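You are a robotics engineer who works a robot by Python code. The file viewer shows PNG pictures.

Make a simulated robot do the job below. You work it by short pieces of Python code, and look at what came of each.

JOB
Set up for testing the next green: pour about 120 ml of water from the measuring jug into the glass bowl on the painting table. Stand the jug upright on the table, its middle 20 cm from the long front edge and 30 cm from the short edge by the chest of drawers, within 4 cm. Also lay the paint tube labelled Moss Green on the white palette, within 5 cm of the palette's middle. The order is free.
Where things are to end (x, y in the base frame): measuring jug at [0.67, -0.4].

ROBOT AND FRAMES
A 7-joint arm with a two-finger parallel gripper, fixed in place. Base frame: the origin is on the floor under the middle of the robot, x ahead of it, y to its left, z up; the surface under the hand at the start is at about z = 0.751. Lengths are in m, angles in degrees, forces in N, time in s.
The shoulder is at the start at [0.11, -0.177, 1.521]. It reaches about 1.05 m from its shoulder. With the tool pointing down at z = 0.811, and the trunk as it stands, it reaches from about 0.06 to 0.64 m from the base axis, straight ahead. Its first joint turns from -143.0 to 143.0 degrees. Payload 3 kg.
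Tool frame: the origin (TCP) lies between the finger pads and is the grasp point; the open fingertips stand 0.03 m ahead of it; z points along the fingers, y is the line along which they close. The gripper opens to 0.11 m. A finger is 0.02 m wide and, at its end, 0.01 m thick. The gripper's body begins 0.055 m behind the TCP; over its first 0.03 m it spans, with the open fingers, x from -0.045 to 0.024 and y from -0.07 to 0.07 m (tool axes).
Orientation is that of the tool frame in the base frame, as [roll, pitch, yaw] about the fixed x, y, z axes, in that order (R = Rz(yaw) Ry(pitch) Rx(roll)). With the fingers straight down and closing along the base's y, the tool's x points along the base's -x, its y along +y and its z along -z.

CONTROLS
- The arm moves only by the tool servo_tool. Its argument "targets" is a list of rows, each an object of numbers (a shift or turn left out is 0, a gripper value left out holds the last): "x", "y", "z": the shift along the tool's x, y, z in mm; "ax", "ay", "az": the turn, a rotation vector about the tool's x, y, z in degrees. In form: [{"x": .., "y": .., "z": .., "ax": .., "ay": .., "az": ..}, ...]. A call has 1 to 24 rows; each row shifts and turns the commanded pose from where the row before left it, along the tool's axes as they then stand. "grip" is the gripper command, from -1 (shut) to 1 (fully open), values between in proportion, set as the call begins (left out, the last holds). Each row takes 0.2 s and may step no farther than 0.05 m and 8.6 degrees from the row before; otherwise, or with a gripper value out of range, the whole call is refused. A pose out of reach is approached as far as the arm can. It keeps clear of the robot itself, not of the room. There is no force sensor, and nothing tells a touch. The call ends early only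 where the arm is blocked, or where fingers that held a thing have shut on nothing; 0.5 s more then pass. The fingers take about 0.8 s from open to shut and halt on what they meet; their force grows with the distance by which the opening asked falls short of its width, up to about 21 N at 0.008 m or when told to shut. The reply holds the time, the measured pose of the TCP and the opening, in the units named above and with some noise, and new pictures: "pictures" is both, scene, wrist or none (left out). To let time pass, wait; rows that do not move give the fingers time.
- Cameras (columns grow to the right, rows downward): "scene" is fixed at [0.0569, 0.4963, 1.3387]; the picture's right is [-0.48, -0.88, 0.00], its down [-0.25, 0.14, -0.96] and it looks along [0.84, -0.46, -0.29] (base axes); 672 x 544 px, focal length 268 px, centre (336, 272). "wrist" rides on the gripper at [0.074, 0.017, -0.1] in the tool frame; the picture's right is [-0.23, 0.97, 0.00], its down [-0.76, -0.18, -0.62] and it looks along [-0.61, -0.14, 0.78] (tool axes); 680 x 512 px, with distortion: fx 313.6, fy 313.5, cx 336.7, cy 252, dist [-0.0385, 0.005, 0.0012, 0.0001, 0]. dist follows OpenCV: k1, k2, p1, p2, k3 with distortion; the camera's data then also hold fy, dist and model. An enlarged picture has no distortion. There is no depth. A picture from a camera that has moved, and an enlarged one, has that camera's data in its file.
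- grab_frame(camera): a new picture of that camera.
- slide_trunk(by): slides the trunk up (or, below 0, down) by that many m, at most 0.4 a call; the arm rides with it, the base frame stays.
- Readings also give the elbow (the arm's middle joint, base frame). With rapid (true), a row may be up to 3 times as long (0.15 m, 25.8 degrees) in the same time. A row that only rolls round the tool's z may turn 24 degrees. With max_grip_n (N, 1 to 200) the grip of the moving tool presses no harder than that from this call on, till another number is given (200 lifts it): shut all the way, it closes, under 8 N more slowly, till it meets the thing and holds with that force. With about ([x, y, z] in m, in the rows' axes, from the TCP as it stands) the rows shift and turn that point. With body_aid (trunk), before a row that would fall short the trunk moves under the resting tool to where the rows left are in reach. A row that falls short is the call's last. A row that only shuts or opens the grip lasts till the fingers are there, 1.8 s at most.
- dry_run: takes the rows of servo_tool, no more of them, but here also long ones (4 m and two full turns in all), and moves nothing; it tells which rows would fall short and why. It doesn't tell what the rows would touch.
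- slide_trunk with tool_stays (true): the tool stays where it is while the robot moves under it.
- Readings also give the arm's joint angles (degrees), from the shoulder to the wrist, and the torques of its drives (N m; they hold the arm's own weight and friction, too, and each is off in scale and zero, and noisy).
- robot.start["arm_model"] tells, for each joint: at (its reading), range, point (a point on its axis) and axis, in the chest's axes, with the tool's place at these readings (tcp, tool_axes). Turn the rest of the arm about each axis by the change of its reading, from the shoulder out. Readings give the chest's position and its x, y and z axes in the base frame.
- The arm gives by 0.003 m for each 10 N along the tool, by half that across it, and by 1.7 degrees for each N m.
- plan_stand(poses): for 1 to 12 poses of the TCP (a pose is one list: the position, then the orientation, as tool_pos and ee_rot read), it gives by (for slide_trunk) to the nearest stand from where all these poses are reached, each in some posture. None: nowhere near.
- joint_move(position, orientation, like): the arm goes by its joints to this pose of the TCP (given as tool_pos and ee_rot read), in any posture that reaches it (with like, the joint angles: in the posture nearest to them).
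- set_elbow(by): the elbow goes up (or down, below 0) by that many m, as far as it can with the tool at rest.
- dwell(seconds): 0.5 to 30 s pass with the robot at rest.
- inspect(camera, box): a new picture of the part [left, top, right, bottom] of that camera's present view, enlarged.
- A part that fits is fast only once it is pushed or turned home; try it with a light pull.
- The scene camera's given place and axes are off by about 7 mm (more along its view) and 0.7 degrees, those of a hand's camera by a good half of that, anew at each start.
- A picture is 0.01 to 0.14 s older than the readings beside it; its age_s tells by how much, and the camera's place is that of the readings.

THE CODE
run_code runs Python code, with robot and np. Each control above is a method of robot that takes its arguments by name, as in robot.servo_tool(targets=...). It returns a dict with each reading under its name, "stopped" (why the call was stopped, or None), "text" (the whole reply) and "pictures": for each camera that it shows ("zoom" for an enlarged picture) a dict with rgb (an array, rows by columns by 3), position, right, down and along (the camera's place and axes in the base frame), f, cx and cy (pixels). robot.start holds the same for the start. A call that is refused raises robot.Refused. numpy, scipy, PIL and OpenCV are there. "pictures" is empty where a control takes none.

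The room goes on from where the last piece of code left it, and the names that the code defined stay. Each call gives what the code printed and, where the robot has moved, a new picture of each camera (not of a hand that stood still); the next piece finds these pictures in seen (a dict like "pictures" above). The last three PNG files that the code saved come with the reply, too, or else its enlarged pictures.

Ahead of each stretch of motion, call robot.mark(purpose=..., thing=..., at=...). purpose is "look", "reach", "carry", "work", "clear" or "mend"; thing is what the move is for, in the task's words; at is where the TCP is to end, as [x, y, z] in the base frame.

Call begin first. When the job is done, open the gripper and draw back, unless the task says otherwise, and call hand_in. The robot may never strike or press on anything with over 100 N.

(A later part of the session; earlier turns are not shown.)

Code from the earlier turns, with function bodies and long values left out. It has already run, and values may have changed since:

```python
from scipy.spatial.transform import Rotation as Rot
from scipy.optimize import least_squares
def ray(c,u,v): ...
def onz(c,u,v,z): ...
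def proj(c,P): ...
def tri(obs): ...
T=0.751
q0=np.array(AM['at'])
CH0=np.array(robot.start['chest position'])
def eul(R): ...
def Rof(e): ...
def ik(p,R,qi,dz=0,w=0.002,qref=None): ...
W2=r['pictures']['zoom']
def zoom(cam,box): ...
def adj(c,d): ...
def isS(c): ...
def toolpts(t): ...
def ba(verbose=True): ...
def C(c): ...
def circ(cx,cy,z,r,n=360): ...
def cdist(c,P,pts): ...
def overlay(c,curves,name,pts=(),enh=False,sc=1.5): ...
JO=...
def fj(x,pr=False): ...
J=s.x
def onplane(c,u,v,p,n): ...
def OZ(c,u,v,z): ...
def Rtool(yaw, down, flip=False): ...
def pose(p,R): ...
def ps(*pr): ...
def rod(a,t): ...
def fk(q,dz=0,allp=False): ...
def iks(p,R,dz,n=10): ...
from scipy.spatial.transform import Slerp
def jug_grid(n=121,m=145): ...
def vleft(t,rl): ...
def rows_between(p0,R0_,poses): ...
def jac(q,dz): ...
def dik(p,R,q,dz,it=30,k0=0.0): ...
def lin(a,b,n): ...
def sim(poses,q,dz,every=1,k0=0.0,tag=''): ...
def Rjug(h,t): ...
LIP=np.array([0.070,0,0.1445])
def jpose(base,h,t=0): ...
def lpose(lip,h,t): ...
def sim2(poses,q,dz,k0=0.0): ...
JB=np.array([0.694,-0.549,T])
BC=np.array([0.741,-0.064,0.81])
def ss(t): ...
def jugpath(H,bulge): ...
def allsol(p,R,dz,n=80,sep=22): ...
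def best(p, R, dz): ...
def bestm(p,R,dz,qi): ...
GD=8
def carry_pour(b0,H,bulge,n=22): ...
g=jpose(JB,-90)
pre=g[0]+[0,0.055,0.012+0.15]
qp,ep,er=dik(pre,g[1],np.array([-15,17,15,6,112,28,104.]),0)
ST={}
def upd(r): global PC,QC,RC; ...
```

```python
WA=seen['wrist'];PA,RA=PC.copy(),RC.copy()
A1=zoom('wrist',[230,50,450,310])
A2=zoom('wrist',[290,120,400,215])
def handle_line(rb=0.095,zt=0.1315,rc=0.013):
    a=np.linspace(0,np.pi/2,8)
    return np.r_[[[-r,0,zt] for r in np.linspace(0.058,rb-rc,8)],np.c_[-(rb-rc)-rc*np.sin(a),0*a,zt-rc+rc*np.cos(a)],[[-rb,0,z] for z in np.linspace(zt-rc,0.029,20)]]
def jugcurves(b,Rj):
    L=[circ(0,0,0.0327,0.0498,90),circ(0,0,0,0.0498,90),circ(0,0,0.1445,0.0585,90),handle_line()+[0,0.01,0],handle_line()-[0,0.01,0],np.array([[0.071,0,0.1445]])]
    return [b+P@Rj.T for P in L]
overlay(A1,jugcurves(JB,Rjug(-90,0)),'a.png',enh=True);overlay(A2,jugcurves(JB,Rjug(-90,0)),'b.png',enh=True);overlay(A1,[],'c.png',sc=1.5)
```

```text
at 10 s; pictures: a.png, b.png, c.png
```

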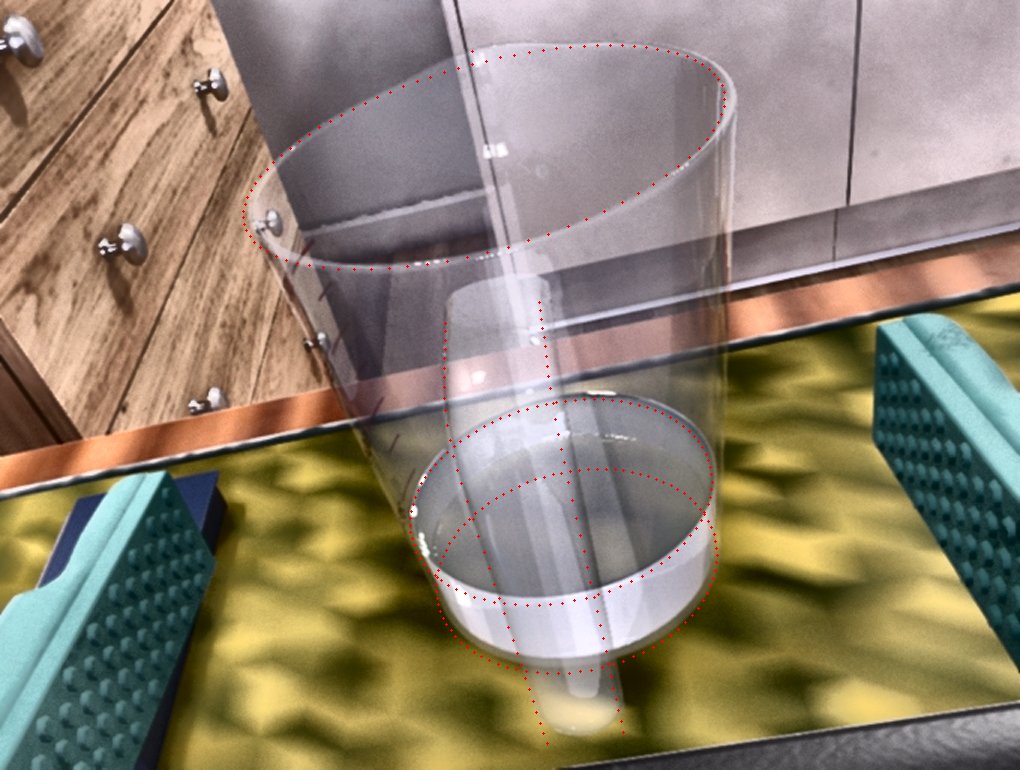

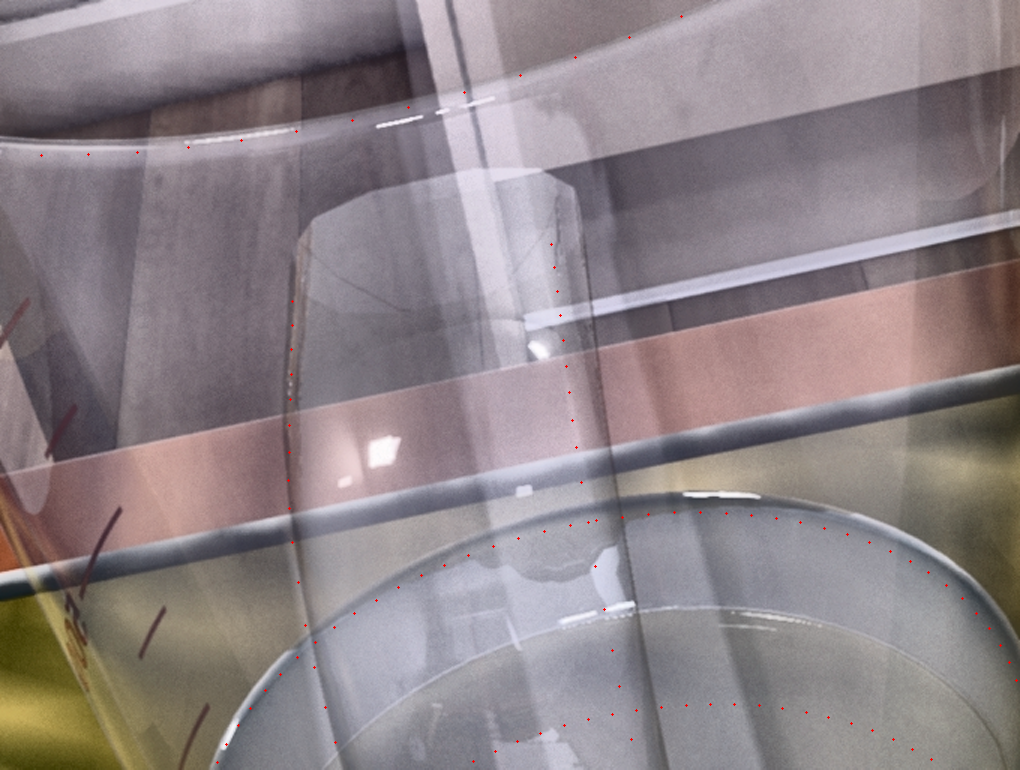

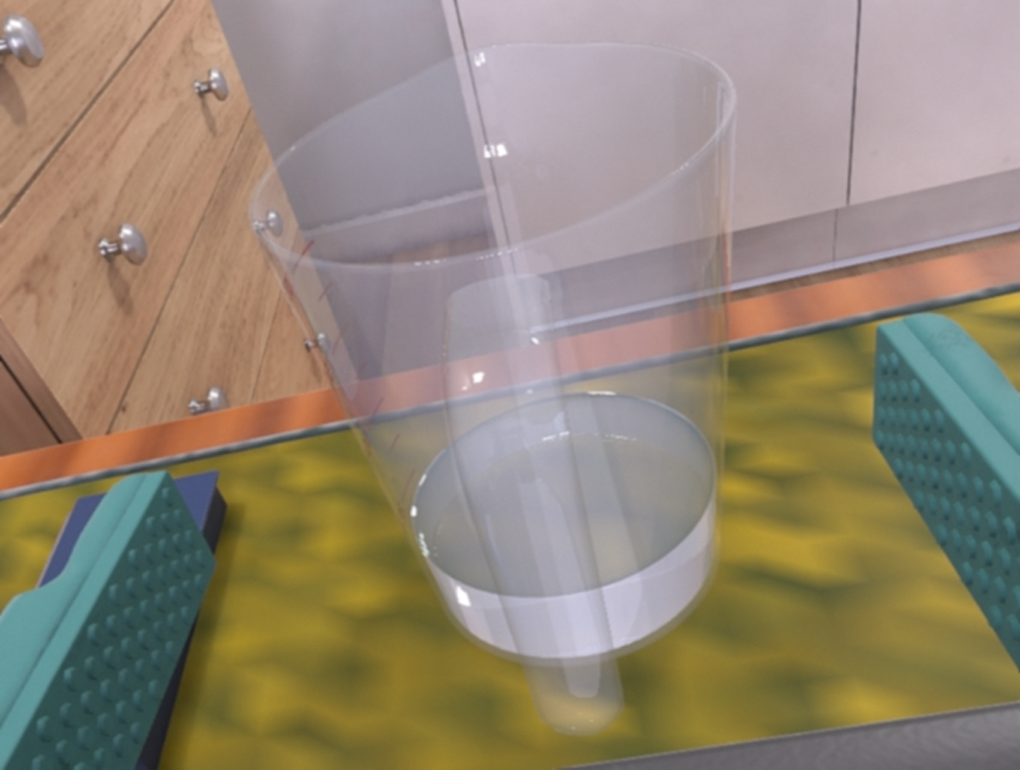

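```python
def sc(pts,s=1.5): return [(u/s,v/s) for u,v in pts]
JO['rim'].append((A1,sc([(252,208),(262,180),(320,127),(620,45),(690,56),(725,80),(733,105),(715,142),(680,172),(600,213),(520,243),(430,263),(350,266),(290,255),(262,235)])))
JO['wt'].append((A1,sc([(412,520),(425,478),(470,432),(530,402),(600,393),(660,405),(700,432),(716,475),(700,522),(660,560),(600,588),(540,598),(480,591),(435,565)])))
JO['wb'].append((A1,sc([(470,634),(520,655),(570,658),(620,647),(670,615),(700,580)])))
JO['ob'].append((A1,sc([(520,665),(570,668),(625,656),(680,618)])))
s=least_squares(fj,J,x_scale=0.01,loss='soft_l1',f_scale=2);fj(s.x,True);J2=s.x;print(J2)
# jug position from this view only, shape held
def fj2(d):
    out=[]
    for i,k in enumerate(JO):
        c,pts=JO[k][-1];out.append(cdist(C(c),circ(J[0]+d[0],J[1]+d[1],J[2+2*i]+d[2],J[3+2*i]),np.array(pts,float)))
    return np.concatenate(out)
s=least_squares(fj2,[0,0,0.],x_scale=0.01);print(s.x,np.round(s.fun,1))
for z in (0.878,0.8825):print([OZ(A2,u/1.5,v/1.5,z) for u,v in [(297,270),(288,380),(581,225),(594,340)]])
print('root top',tri([(C(A2),440/1.5,175/1.5),(C(W2),240,435)]))
for p in [(240,448),(248,360),(330,440),(330,347),(443,340),(378,330)]: print('handle',p,onplane(W2,*p,[0.6935,0,0],[1,0,0]))
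```

```text
wt [-2.8 -2.7 -0.6  0.3 -3.6 -0.2  3.9  1.2 -4.7 -6.5  0.8  2.1  0.7]
wt [ 4.5  0.1 -0.4  0.6 -2.   0.9  5.4  3.2  1.8  3.9]
wt [ 0.4  0.1  0.6  2.3  2.1  1.9  2.1  1.3  0.2 -1.  -1.6 -1.9 -1.7 -2. ]
wb [ 0.9  2.3  0.4 -0.3 -0. ]
wb [ 0.2  2.2  0.3 -2.7 -0.5]
wb [ 1.4 -0.6 -1.  -1.2 -3.1 -1.7]
ob [-0.5  1.1  1.3 -0.8  0.8]
ob [ 1.3 -2.3  2.9]
ob [-0.5 -0.9 -1.  -3.7]
rim [-1.4 -1.2 -5.1 -0.6 -1.8 -3.9]
rim [1.7 1.3 0.8 1.1]
rim [ 6.6  2.6 -0.4  4.   2.5  0.  -1.8]
rim [-1.8 -0.5  0.6 -0.7 -0.3  1.6  4.6  5.   3.8  0.8  1.1  1.3  0.2 -0.6 -2.6]
[ 0.6929 -0.5488  0.7851  0.0495  0.7535  0.0465  0.7516  0.049   0.8957  0.0579]
[-0.0016 -0.0026 -0.0007] [ 2.1  1.2  1.1  2.4  2.   1.4  1.4  0.7 -0.  -0.8 -1.  -0.8 -0.3 -0.2  2.7  1.2  0.8  0.3 -2.4 -2.2  1.1  0.6  0.2 -3.3  0.4  1.2  1.6 -0.5 -0.6
  0.4  3.1  3.7  2.7  0.1  0.6  1.1  0.4  0.3 -0.8]
[array([ 0.705 , -0.5041,  0.878 ]), array([ 0.7055, -0.4877,  0.878 ]), array([ 0.6819, -0.5012,  0.878 ]), array([ 0.6821, -0.484 ,  0.878 ])]
[array([ 0.7037, -0.4956,  0.8825]), array([ 0.7042, -0.48  ,  0.8825]), array([ 0.6816, -0.4928,  0.8825]), array([ 0.6818, -0.4764,  0.8825])]
root top (array([ 0.6926, -0.4941,  0.89  ]), [0.0022, 0.0022])
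handle (240, 448) [ 0.6935 -0.4958  0.8955]
handle (248, 360) [ 0.6935 -0.4881  0.8719]
handle (330, 440) [ 0.6935 -0.4791  0.897 ]
handle (330, 347) [ 0.6935 -0.4717  0.8719]
handle (443, 340) [ 0.6935 -0.4506  0.875 ]
handle (378, 330) [ 0.6935 -0.4614  0.8692]
at 10 s; pictures: none, as the robot has not moved
```

```python
CMD=(pre.copy(),g[1].copy())
def go(poses,grip=None,pictures=None,**kw):
    global CMD
    r=None
    for i in range(0,len(poses),24):
        ch=poses[i:i+24];a=dict(targets=rows_between(*CMD,ch),**kw)
        if grip is not None and i==0:a['grip']=float(grip)
        if pictures and i+24>=len(poses):a['pictures']=pictures
        r=upd(robot.servo_tool(**a));CMD=(np.array(ch[-1][0]),ch[-1][1])
        e=PC-CMD[0];er=Rot.from_matrix(RC@CMD[1].T).as_rotvec(degrees=True)
        print('   off mm',np.round(e*1000,1),'deg',np.round(er,2))
        if r['stopped'] or np.linalg.norm(e)>0.008 or np.linalg.norm(er)>3:
            print(r['text']);raise RuntimeError('move fell short')
    return r
def ease(a,b,n):
    sl=Slerp([0,1],Rot.from_matrix([a[1],b[1]]))
    return [(np.array(a[0])+(np.array(b[0])-a[0])*t,sl(t).as_matrix()) for t in ss(np.arange(1,n+1)/n)]
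def gcmd(w): return w/0.11*2-1
JB=np.array([0.693,-0.550,T])
G=(np.array([0.693,-0.459,0.880]),Rtool(-90,7))
robot.mark(purpose='reach',thing='measuring jug',at=[float(v) for v in G[0]])
r=go(ease(CMD,G,7),grip=gcmd(0.042))
A3=zoom('wrist',[230,110,480,330]);B3=zoom('scene',[440,285,510,345])
overlay(A3,jugcurves(JB,Rjug(-90,0)),'a.png',enh=True);overlay(B3,[],'b.png')
```

```text
t 12.4 pos [ 0.6924 -0.4262  0.8258] z-axis [ 0.003 -0.991 -0.136] gap 0.0419 q [ -1.7  19.5  -0.9   0.4  97.4  29.8 119.9] tau [-1.17, 30.03, 0.2, -9.36, -2.05, 0.15, 0.2] dz -0.149 stopped None
   off mm [ -0.6  32.8 -54.2] deg [0.8  0.22 0.21]
time_s: 12.4
tool_pos: [0.6924, -0.4262, 0.8258]
ee_rot: [178.4, -82.2, -88.2]
finger_gap: 0.0419
joint angles: [-1.7, 19.5, -0.9, 0.4, 97.4, 29.8, 119.9]
joint torques: [-1.17, 30.03, 0.2, -9.36, -2.05, 0.15, 0.2]
elbow: [0.5081, -0.1566, 0.9727]
out of reach, approached as far as the arm can: row 4 (row 4: the arm can't take that pose from this posture; short by 0.033 m and 0.0 degrees)
joints allow a turn about the tool's z of: [50.0, -300.0]
trunk travel left (down, up): [-0.678, 0.212]
chest position: [0.0032, -0.0017, 1.2865]
chest axes: [[1.0, -0.0001, -0.0021], [0.0001, 1.0, 0.0015], [0.0021, -0.0015, 1.0]]
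Traceback (most recent call last):
  File "code23", line 23, in <module>
    r=go(ease(CMD,G,7),grip=gcmd(0.042))
  File "code23", line 14, in go
    print(r['text']);raise RuntimeError('move fell short')
                     ^^^^^^^^^^^^^^^^^^^^^^^^^^^^^^^^^^^^^
RuntimeError: move fell short
at 12 s; pictures: scene, wrist
```

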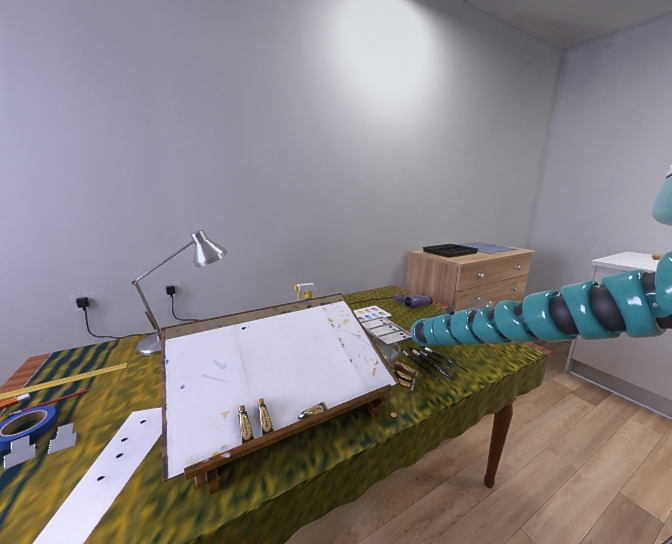

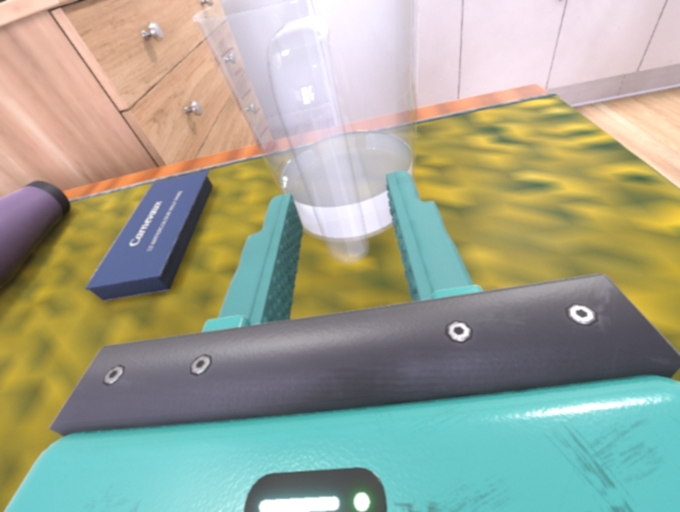

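```python
print(robot.dry_run(targets=[dict(x=1)])['text'])
print(np.round(fk(QC,-0.15,True)[2][8:],3))
A3=zoom('wrist',[180,0,480,290])
overlay(A3,jugcurves(JB,Rjug(-90,0)),'a.png',enh=True)
_go=go
def go(poses,**kw):
    assert np.linalg.norm(CMD[0]-PC)<0.006 and np.degrees(Rot.from_matrix(RC@CMD[1].T).magnitude())<2.5,'CMD out of date'
    return _go(poses,**kw)
def dry(poses,frm=None):
    a=frm or CMD
    if len(poses)>24: poses=[poses[i] for i in np.unique(np.round(np.linspace(0,len(poses)-1,24)).astype(int))]
    t=robot.dry_run(targets=rows_between(*a,poses))['text'];return t
CMD=(PC.copy(),RC.copy())
print(dry(ease(CMD,G,7)))
```

```text
every row is in reach
[[ 0.449 -0.161  1.005]
 [ 0.505 -0.158  0.973]
 [ 0.562 -0.154  0.94 ]
 [ 0.613 -0.15   0.91 ]
 [ 0.662 -0.179  0.878]
 [ 0.69  -0.233  0.855]
 [ 0.69  -0.292  0.847]
 [ 0.69  -0.426  0.829]]
every row is in reach
at 12 s; pictures: scene, wrist, a.png
```

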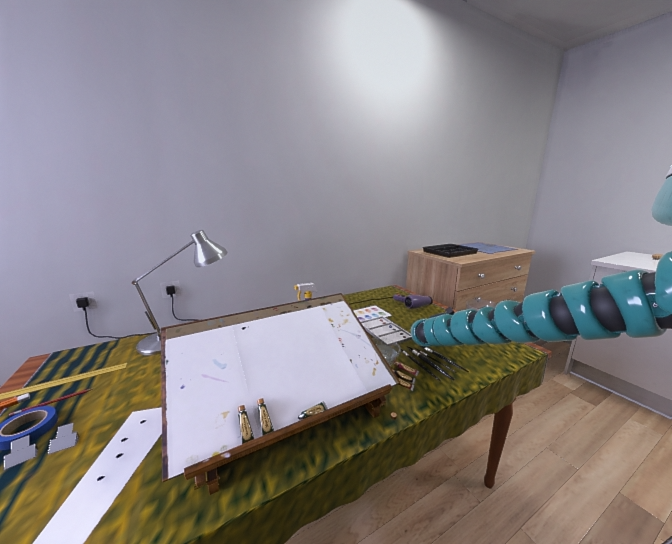

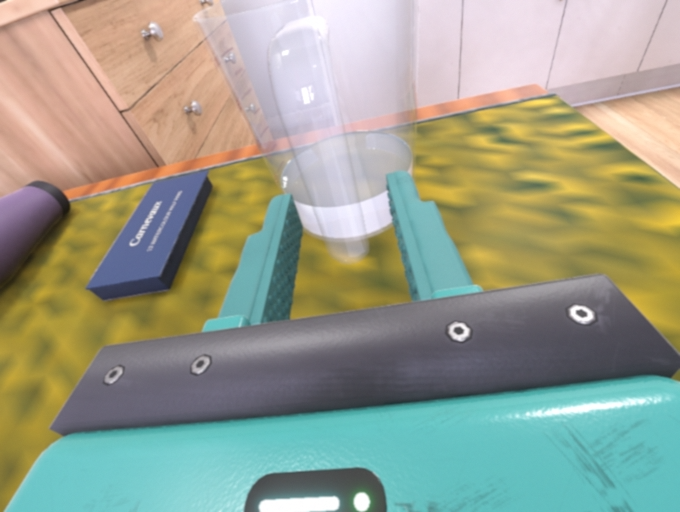

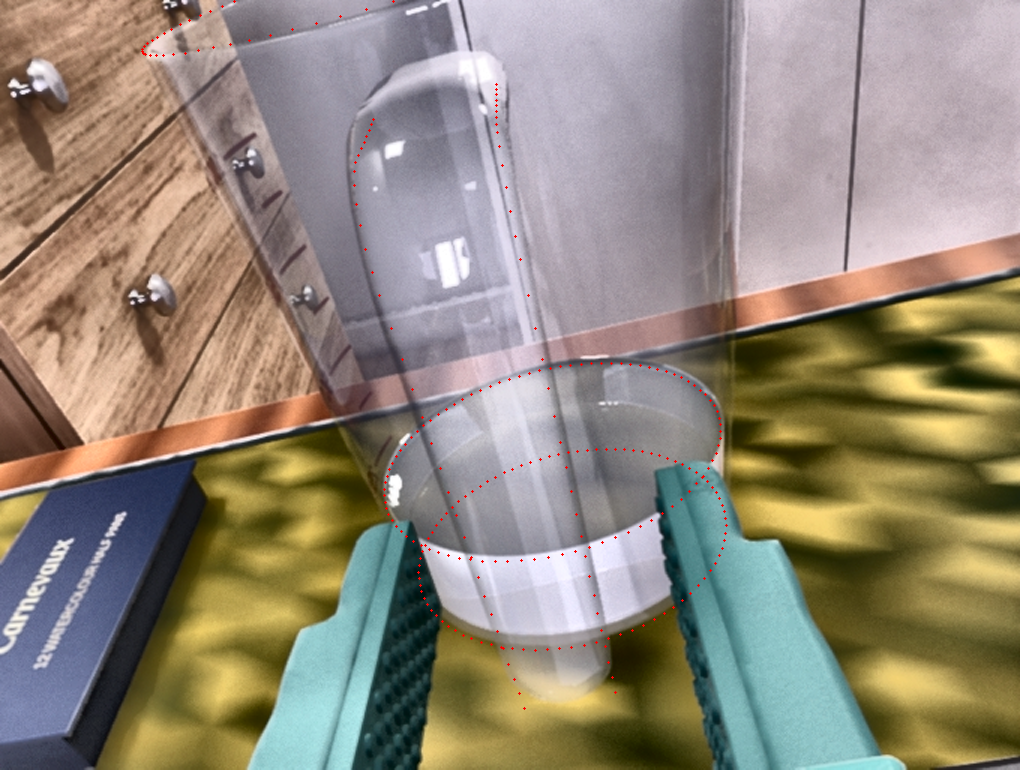

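```python
print('root top',tri([(C(A2),440/1.5,175/1.5),(C(A3),440/1.5,56/1.5),(C(W2),240,435)]))
robot.mark(purpose='mend',thing='measuring jug',at=[float(v) for v in G[0]])
r=go(ease(CMD,G,7))
A4=zoom('wrist',[220,80,480,310]);B3=zoom('scene',[440,285,510,345])
overlay(A4,jugcurves(JB,Rjug(-90,0)),'a.png',enh=True);overlay(B3,[],'b.png')
```

```text
root top (array([ 0.692 , -0.4943,  0.889 ]), [0.0012, 0.0021, 0.0033])
t 14.9 pos [ 0.6927 -0.4578  0.88  ] z-axis [-0.001 -0.993 -0.118] gap 0.0419 q [ -1.7  15.9   0.9   8.1  97.9  29.6 100.3] tau [0.02, 22.91, 1.77, 3.34, -2.4, 0.06, 0.01] dz -0.149 stopped None
   off mm [-0.3  1.2  0. ] deg [-0.2  -0.25 -0.12]
at 15 s; pictures: scene, wrist, a.png, b.png
```

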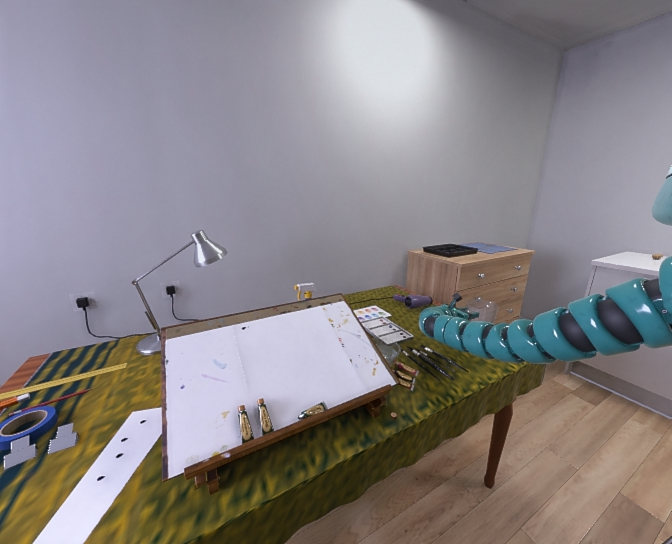

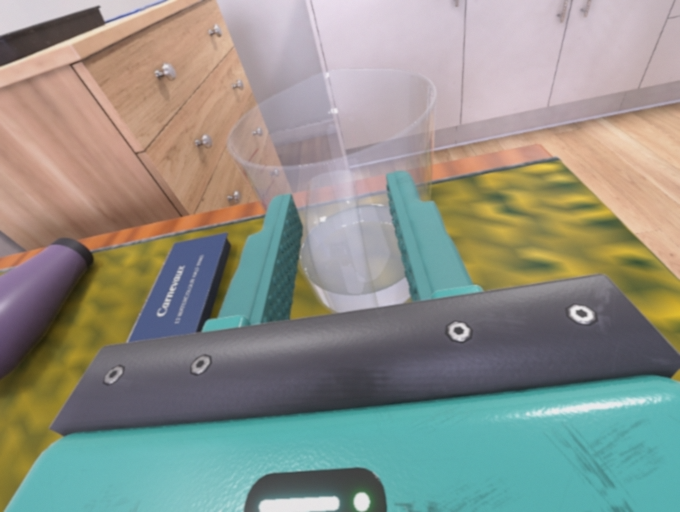

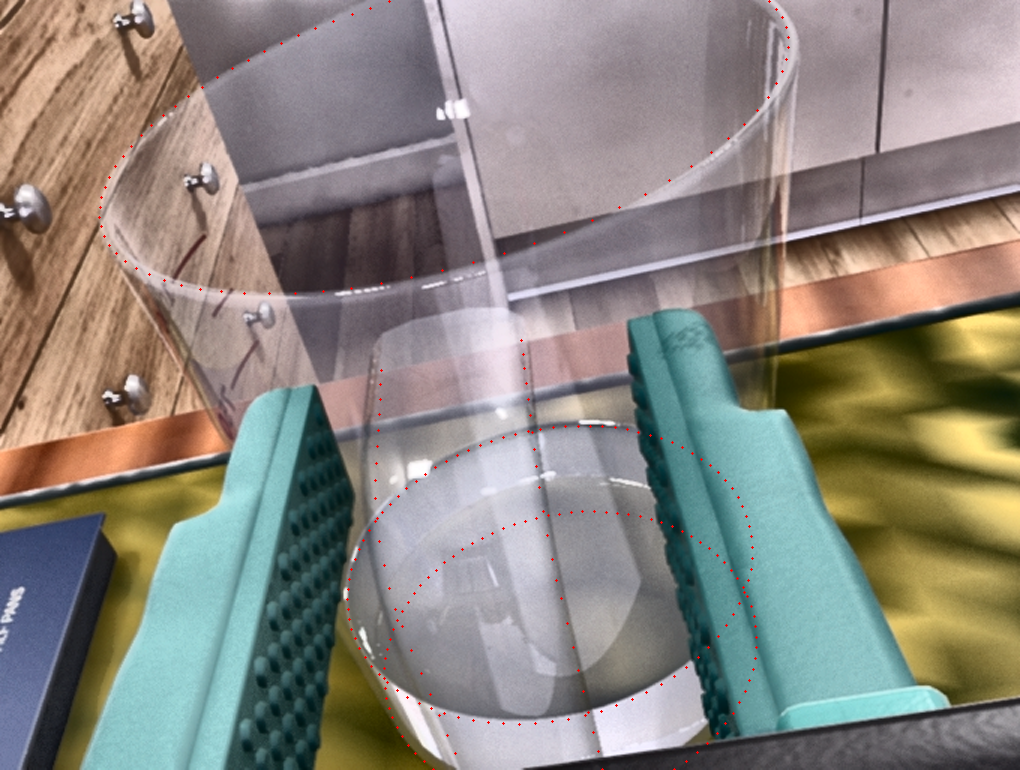

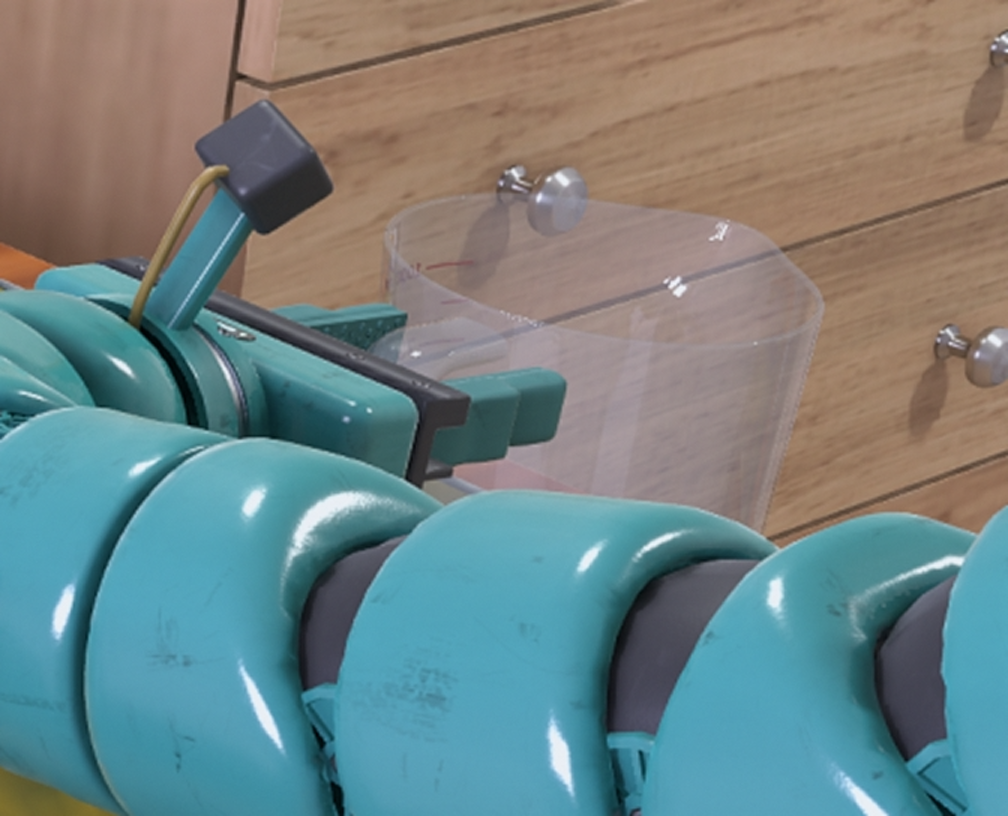

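```python
A5=zoom('wrist',[200,50,480,320]);PG,RG=PC.copy(),RC.copy()
r=go([CMD],grip=-1)
A6=zoom('wrist',[200,50,480,320])
robot.mark(purpose='carry',thing='measuring jug',at=[0.693,-0.459,1.03])
if 0.015<r['finger_gap']<0.026:
    r=go(ease(CMD,(CMD[0]+[0,0,0.02],CMD[1]),5))
    A7=zoom('wrist',[200,50,480,320])
    overlay(A6,jugcurves(JB,Rjug(-90,0)),'a.png',enh=True)
    Rr=RC@RG.T
    overlay(A7,jugcurves(PC+Rr@(JB-PG),Rr@Rjug(-90,0)),'b.png',enh=True)
```

```text
t 16.1 pos [ 0.6933 -0.4577  0.8782] z-axis [-0.002 -0.993 -0.12 ] gap 0.0221 q [ -1.6  16.1   0.9   7.8  97.9  29.6 100.5] tau [-0.74, 25.56, 2.28, 3.61, -2.82, 0.62, -0.03] dz -0.149 stopped None
   off mm [ 0.3  1.3 -1.8] deg [-0.1  -0.05 -0.1 ]
t 17.5 pos [ 0.6942 -0.4581  0.8973] z-axis [-0.    -0.992 -0.124] gap 0.0221 q [-1.3 15.6  0.7  9.5 98.  29.9 95.2] tau [-0.59, 31.62, 3.06, 6.68, -4.08, 0.27, 0.0] dz -0.149 stopped None
   off mm [ 1.2  0.9 -2.7] deg [0.1  0.11 0.01]
at 18 s; pictures: scene, wrist, a.png, b.png
```

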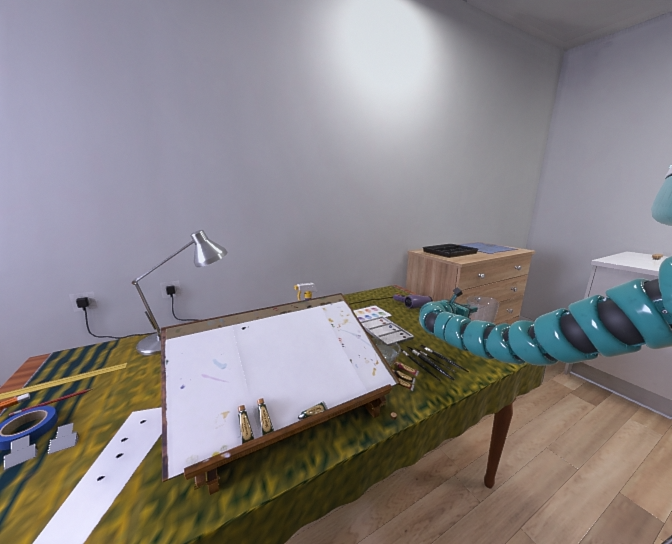

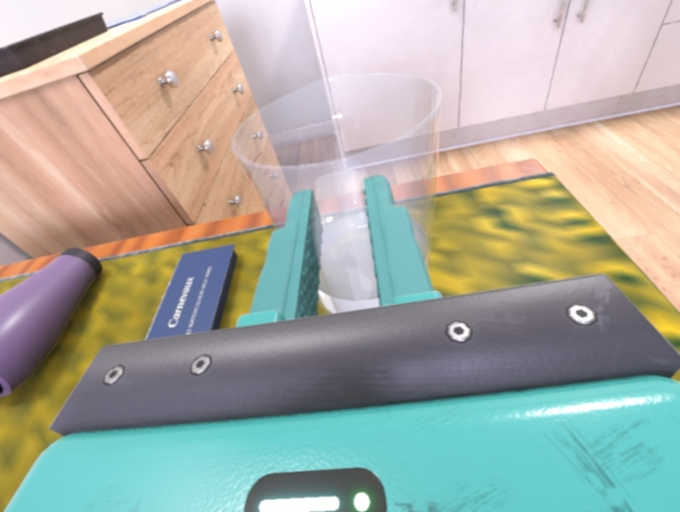

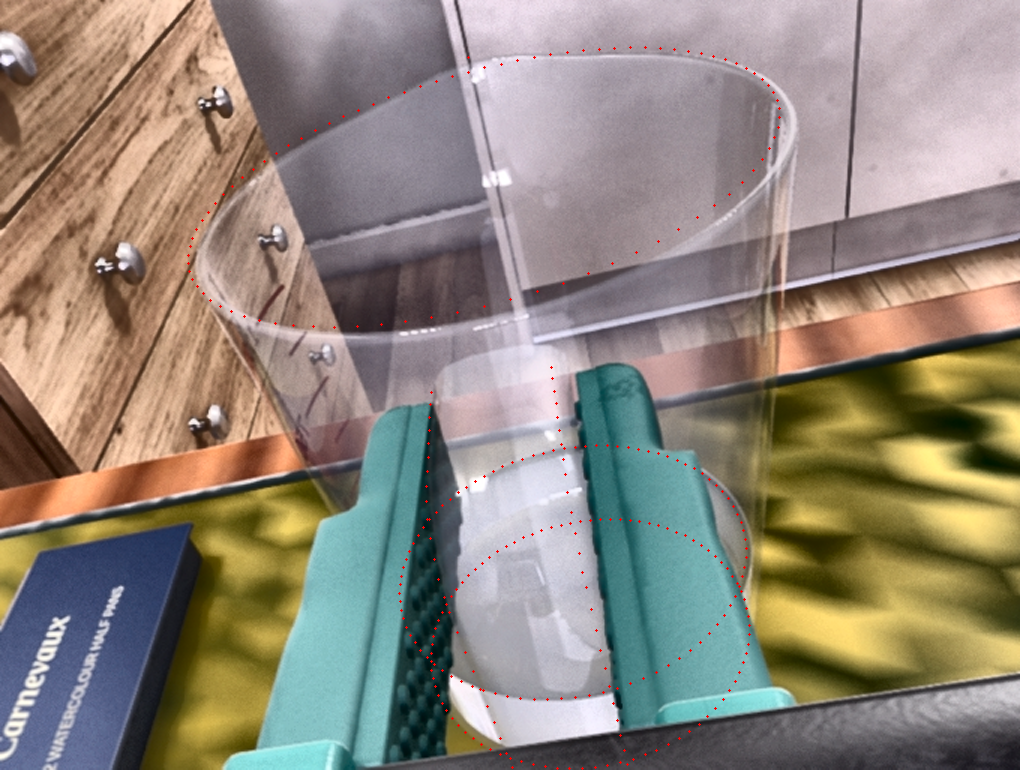

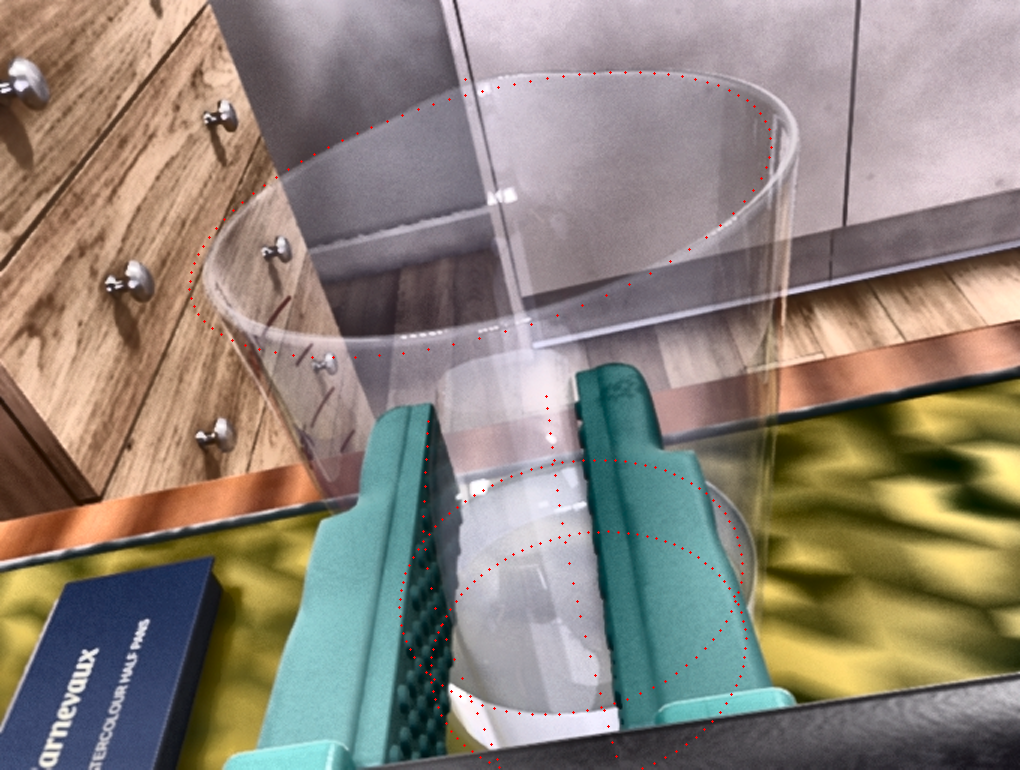

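```python
def trunk(by,**kw):
    global CMD
    r=upd(robot.slide_trunk(by=by,**kw))
    if not kw.get('tool_stays'): CMD=(CMD[0]+[0,0,by],CMD[1])
    print('   off mm',np.round((PC-CMD[0])*1000,1));return r
r=trunk(0.14)
A8=zoom('wrist',[200,50,480,320]);B8=zoom('scene',[440,250,520,320])
Rr=RC@RG.T
overlay(A8,jugcurves(PC+Rr@(JB-PG),Rr@Rjug(-90,0)),'a.png',enh=True)
overlay(B8,jugcurves(PC+Rr@(JB-PG),Rr@Rjug(-90,0)),'b.png',enh=True)
GR=Rtool(0,5.5);GP=np.array([-0.092,0,0.128])
b0=CMD[0]-Rjug(-90,0)@GP
for H in (50,60,70):
  for b in (0.03,0.08):
    P=carry_pour(b0,H,b);print(H,b,dry(P[:31]),'|',dry(P))
```

```text
t 19.8 pos [ 0.6938 -0.4603  1.0376] z-axis [-0.007 -0.993 -0.12 ] gap 0.0219 q [ 0.7 15.6 -0.6  9.4 96.  29.9 95.8] tau [-0.59, 31.63, 2.55, 6.42, -4.09, 0.31, -0.03] dz -0.010 stopped None
   off mm [ 0.8 -1.3 -2.4]
50 0.03 every row is in reach | every row is in reach
50 0.08 every row is in reach | every row is in reach
60 0.03 every row is in reach | every row is in reach
60 0.08 every row is in reach | every row is in reach
70 0.03 every row is in reach | every row is in reach
70 0.08 every row is in reach | every row is in reach
at 20 s; pictures: scene, wrist, a.png, b.png
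```

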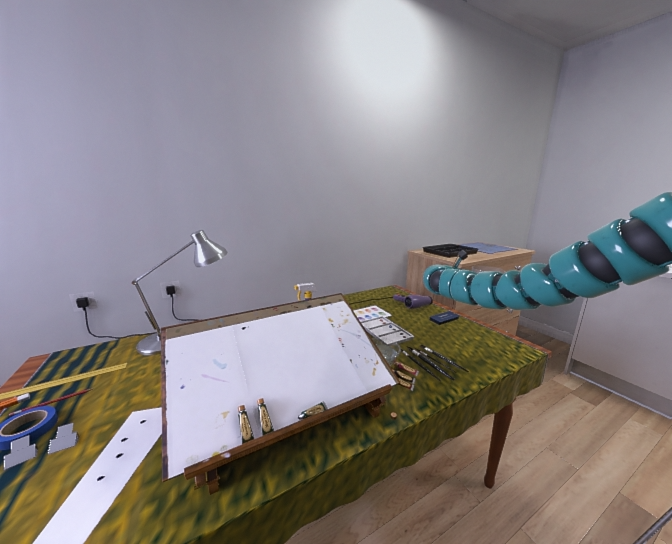

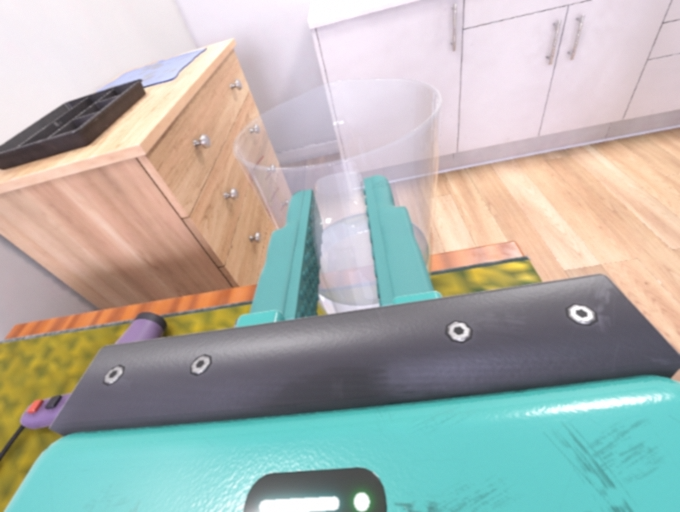

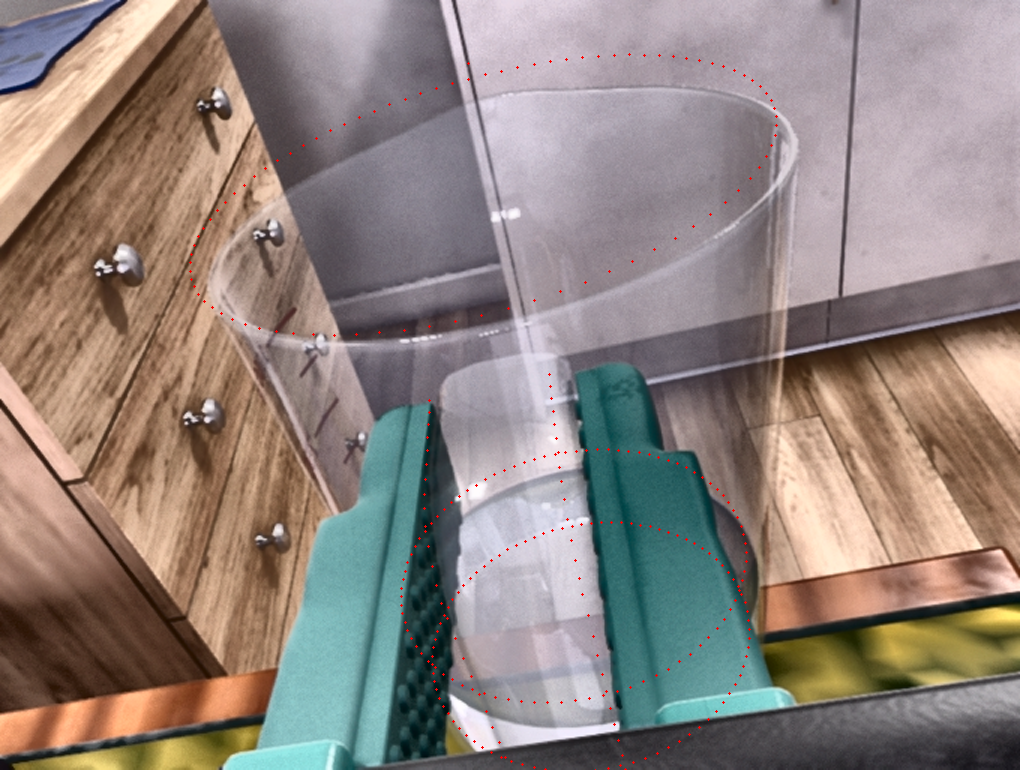

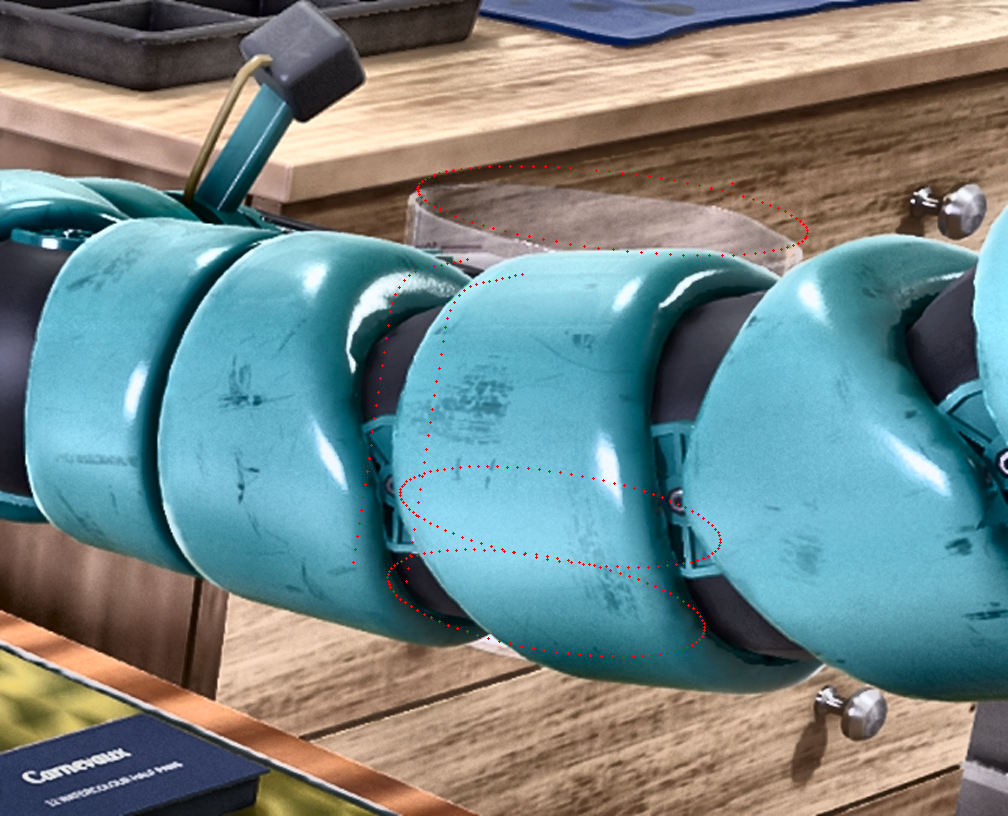

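```python
def trap(n,k=3):
    v=np.minimum(np.minimum(np.arange(1,n+1),np.arange(n,0,-1))/(k+1),1.);return np.cumsum(v)/v.sum()
H=60;u=np.array([np.cos(np.radians(H)),np.sin(np.radians(H)),0])
GR=Rtool(0,1.5);GP=np.array([-0.092,0,0.128])
E=lpose(BC-0.075*u+[0,0,0.12],H,33)
p0=CMD[0].copy()
path=[(p0+(E[0]-p0)*t+[0.03*np.sin(np.pi*t),0,-0.015*np.sin(np.pi*t)],Rtool(-90+(H+90)*t,7+(34.5-7)*t**2)) for t in trap(24)]
pour=[lpose(BC-(0.075-0.05*t)*u+[0,0,0.12-0.09*t],H,33+44*t) for t in np.linspace(0,1,7)[1:]]
print(E[0],dry(path),dry(path+pour))
rr=sim2(path+pour,QC,-0.01,0.03);print(np.round(rr[0][::2]).astype(int),rr[1:]) if rr else print('model fails')
print(max(np.linalg.norm([w['ax'],w['ay'],w['az']]) for w in rows_between(*CMD,path)))
if dry(path)=='every row is in reach' and dry(path+pour)=='every row is in reach':
    robot.mark(purpose='carry',thing='measuring jug',at=[float(v) for v in E[0]])
    r=go(path,pictures='both');WB=r['pictures']['wrist'];PB,RB=PC.copy(),RC.copy()
    A9=zoom('wrist',[200,50,480,320]);A10=zoom('wrist',[200,0,480,200]);B9=zoom('scene',[350,255,470,375])
```

```text
[ 0.6311 -0.2544  1.0044] every row is in reach every row is in reach
model fails
7.525171539046264
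t 26.9 pos [ 0.631  -0.2556  1.0032] z-axis [ 0.418  0.707 -0.571] gap 0.0219 q [ 44.8   7.6  -9.3  24.   44.  -39.5 105.8] tau [-1.08, 22.91, -4.07, 5.78, 3.17, 1.14, -0.05] dz -0.010 stopped None
   off mm [-0.1 -1.2 -1.2] deg [-0.49 -0.25 -0.26]
at 27 s; pictures: scene, wrist, 084_zoom.png, 085_zoom.png, 086_zoom.png
```

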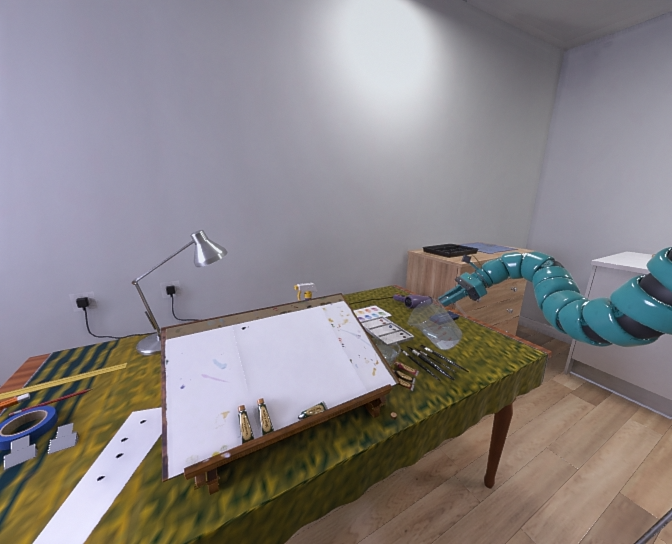

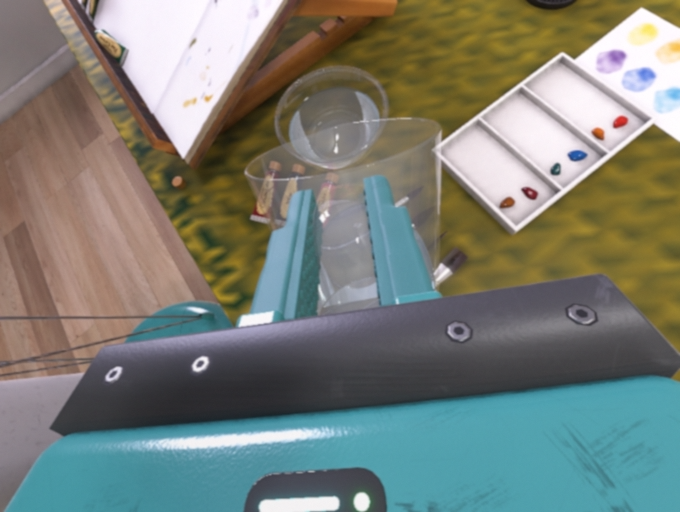

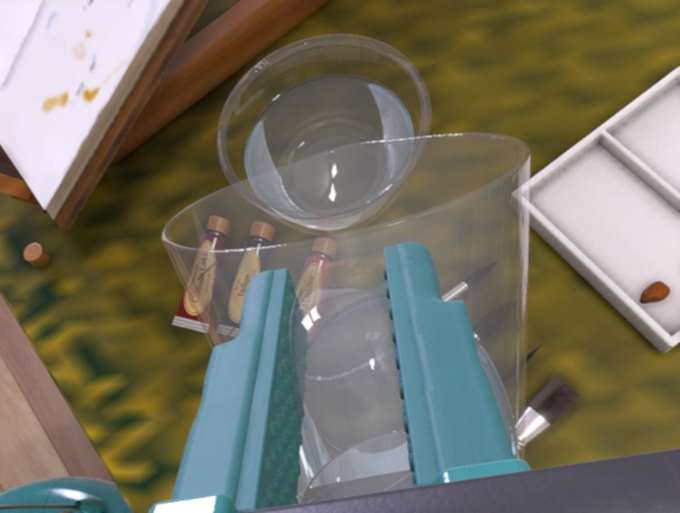

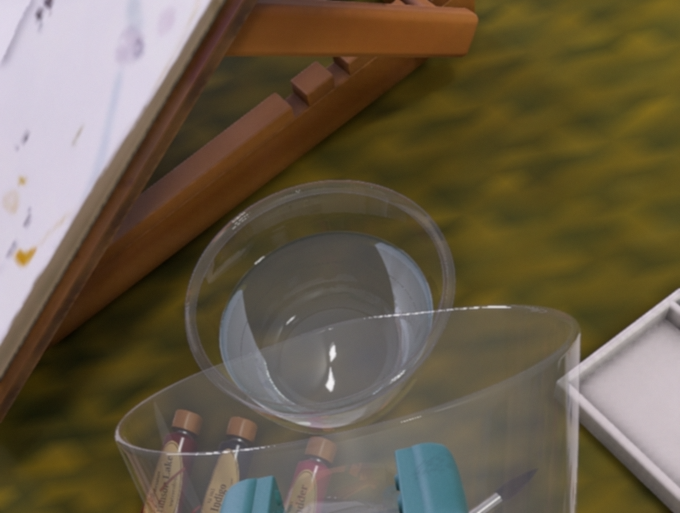

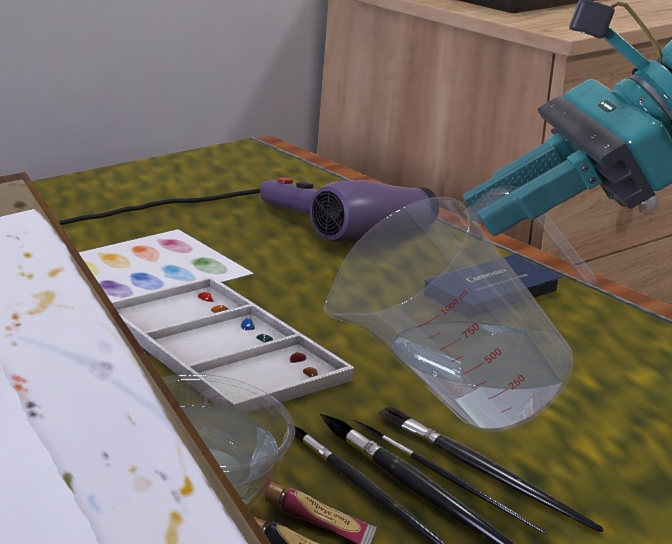

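```python
B10=zoom('scene',[402,285,466,355]);A11=zoom('wrist',[265,55,400,180]);A12=zoom('wrist',[420,40,670,245])
overlay(B10,[],'a.png',enh=False);overlay(A11,[],'b.png');overlay(A12,[],'c.png')
```

```text
at 27 s; pictures: a.png, b.png, c.png
```

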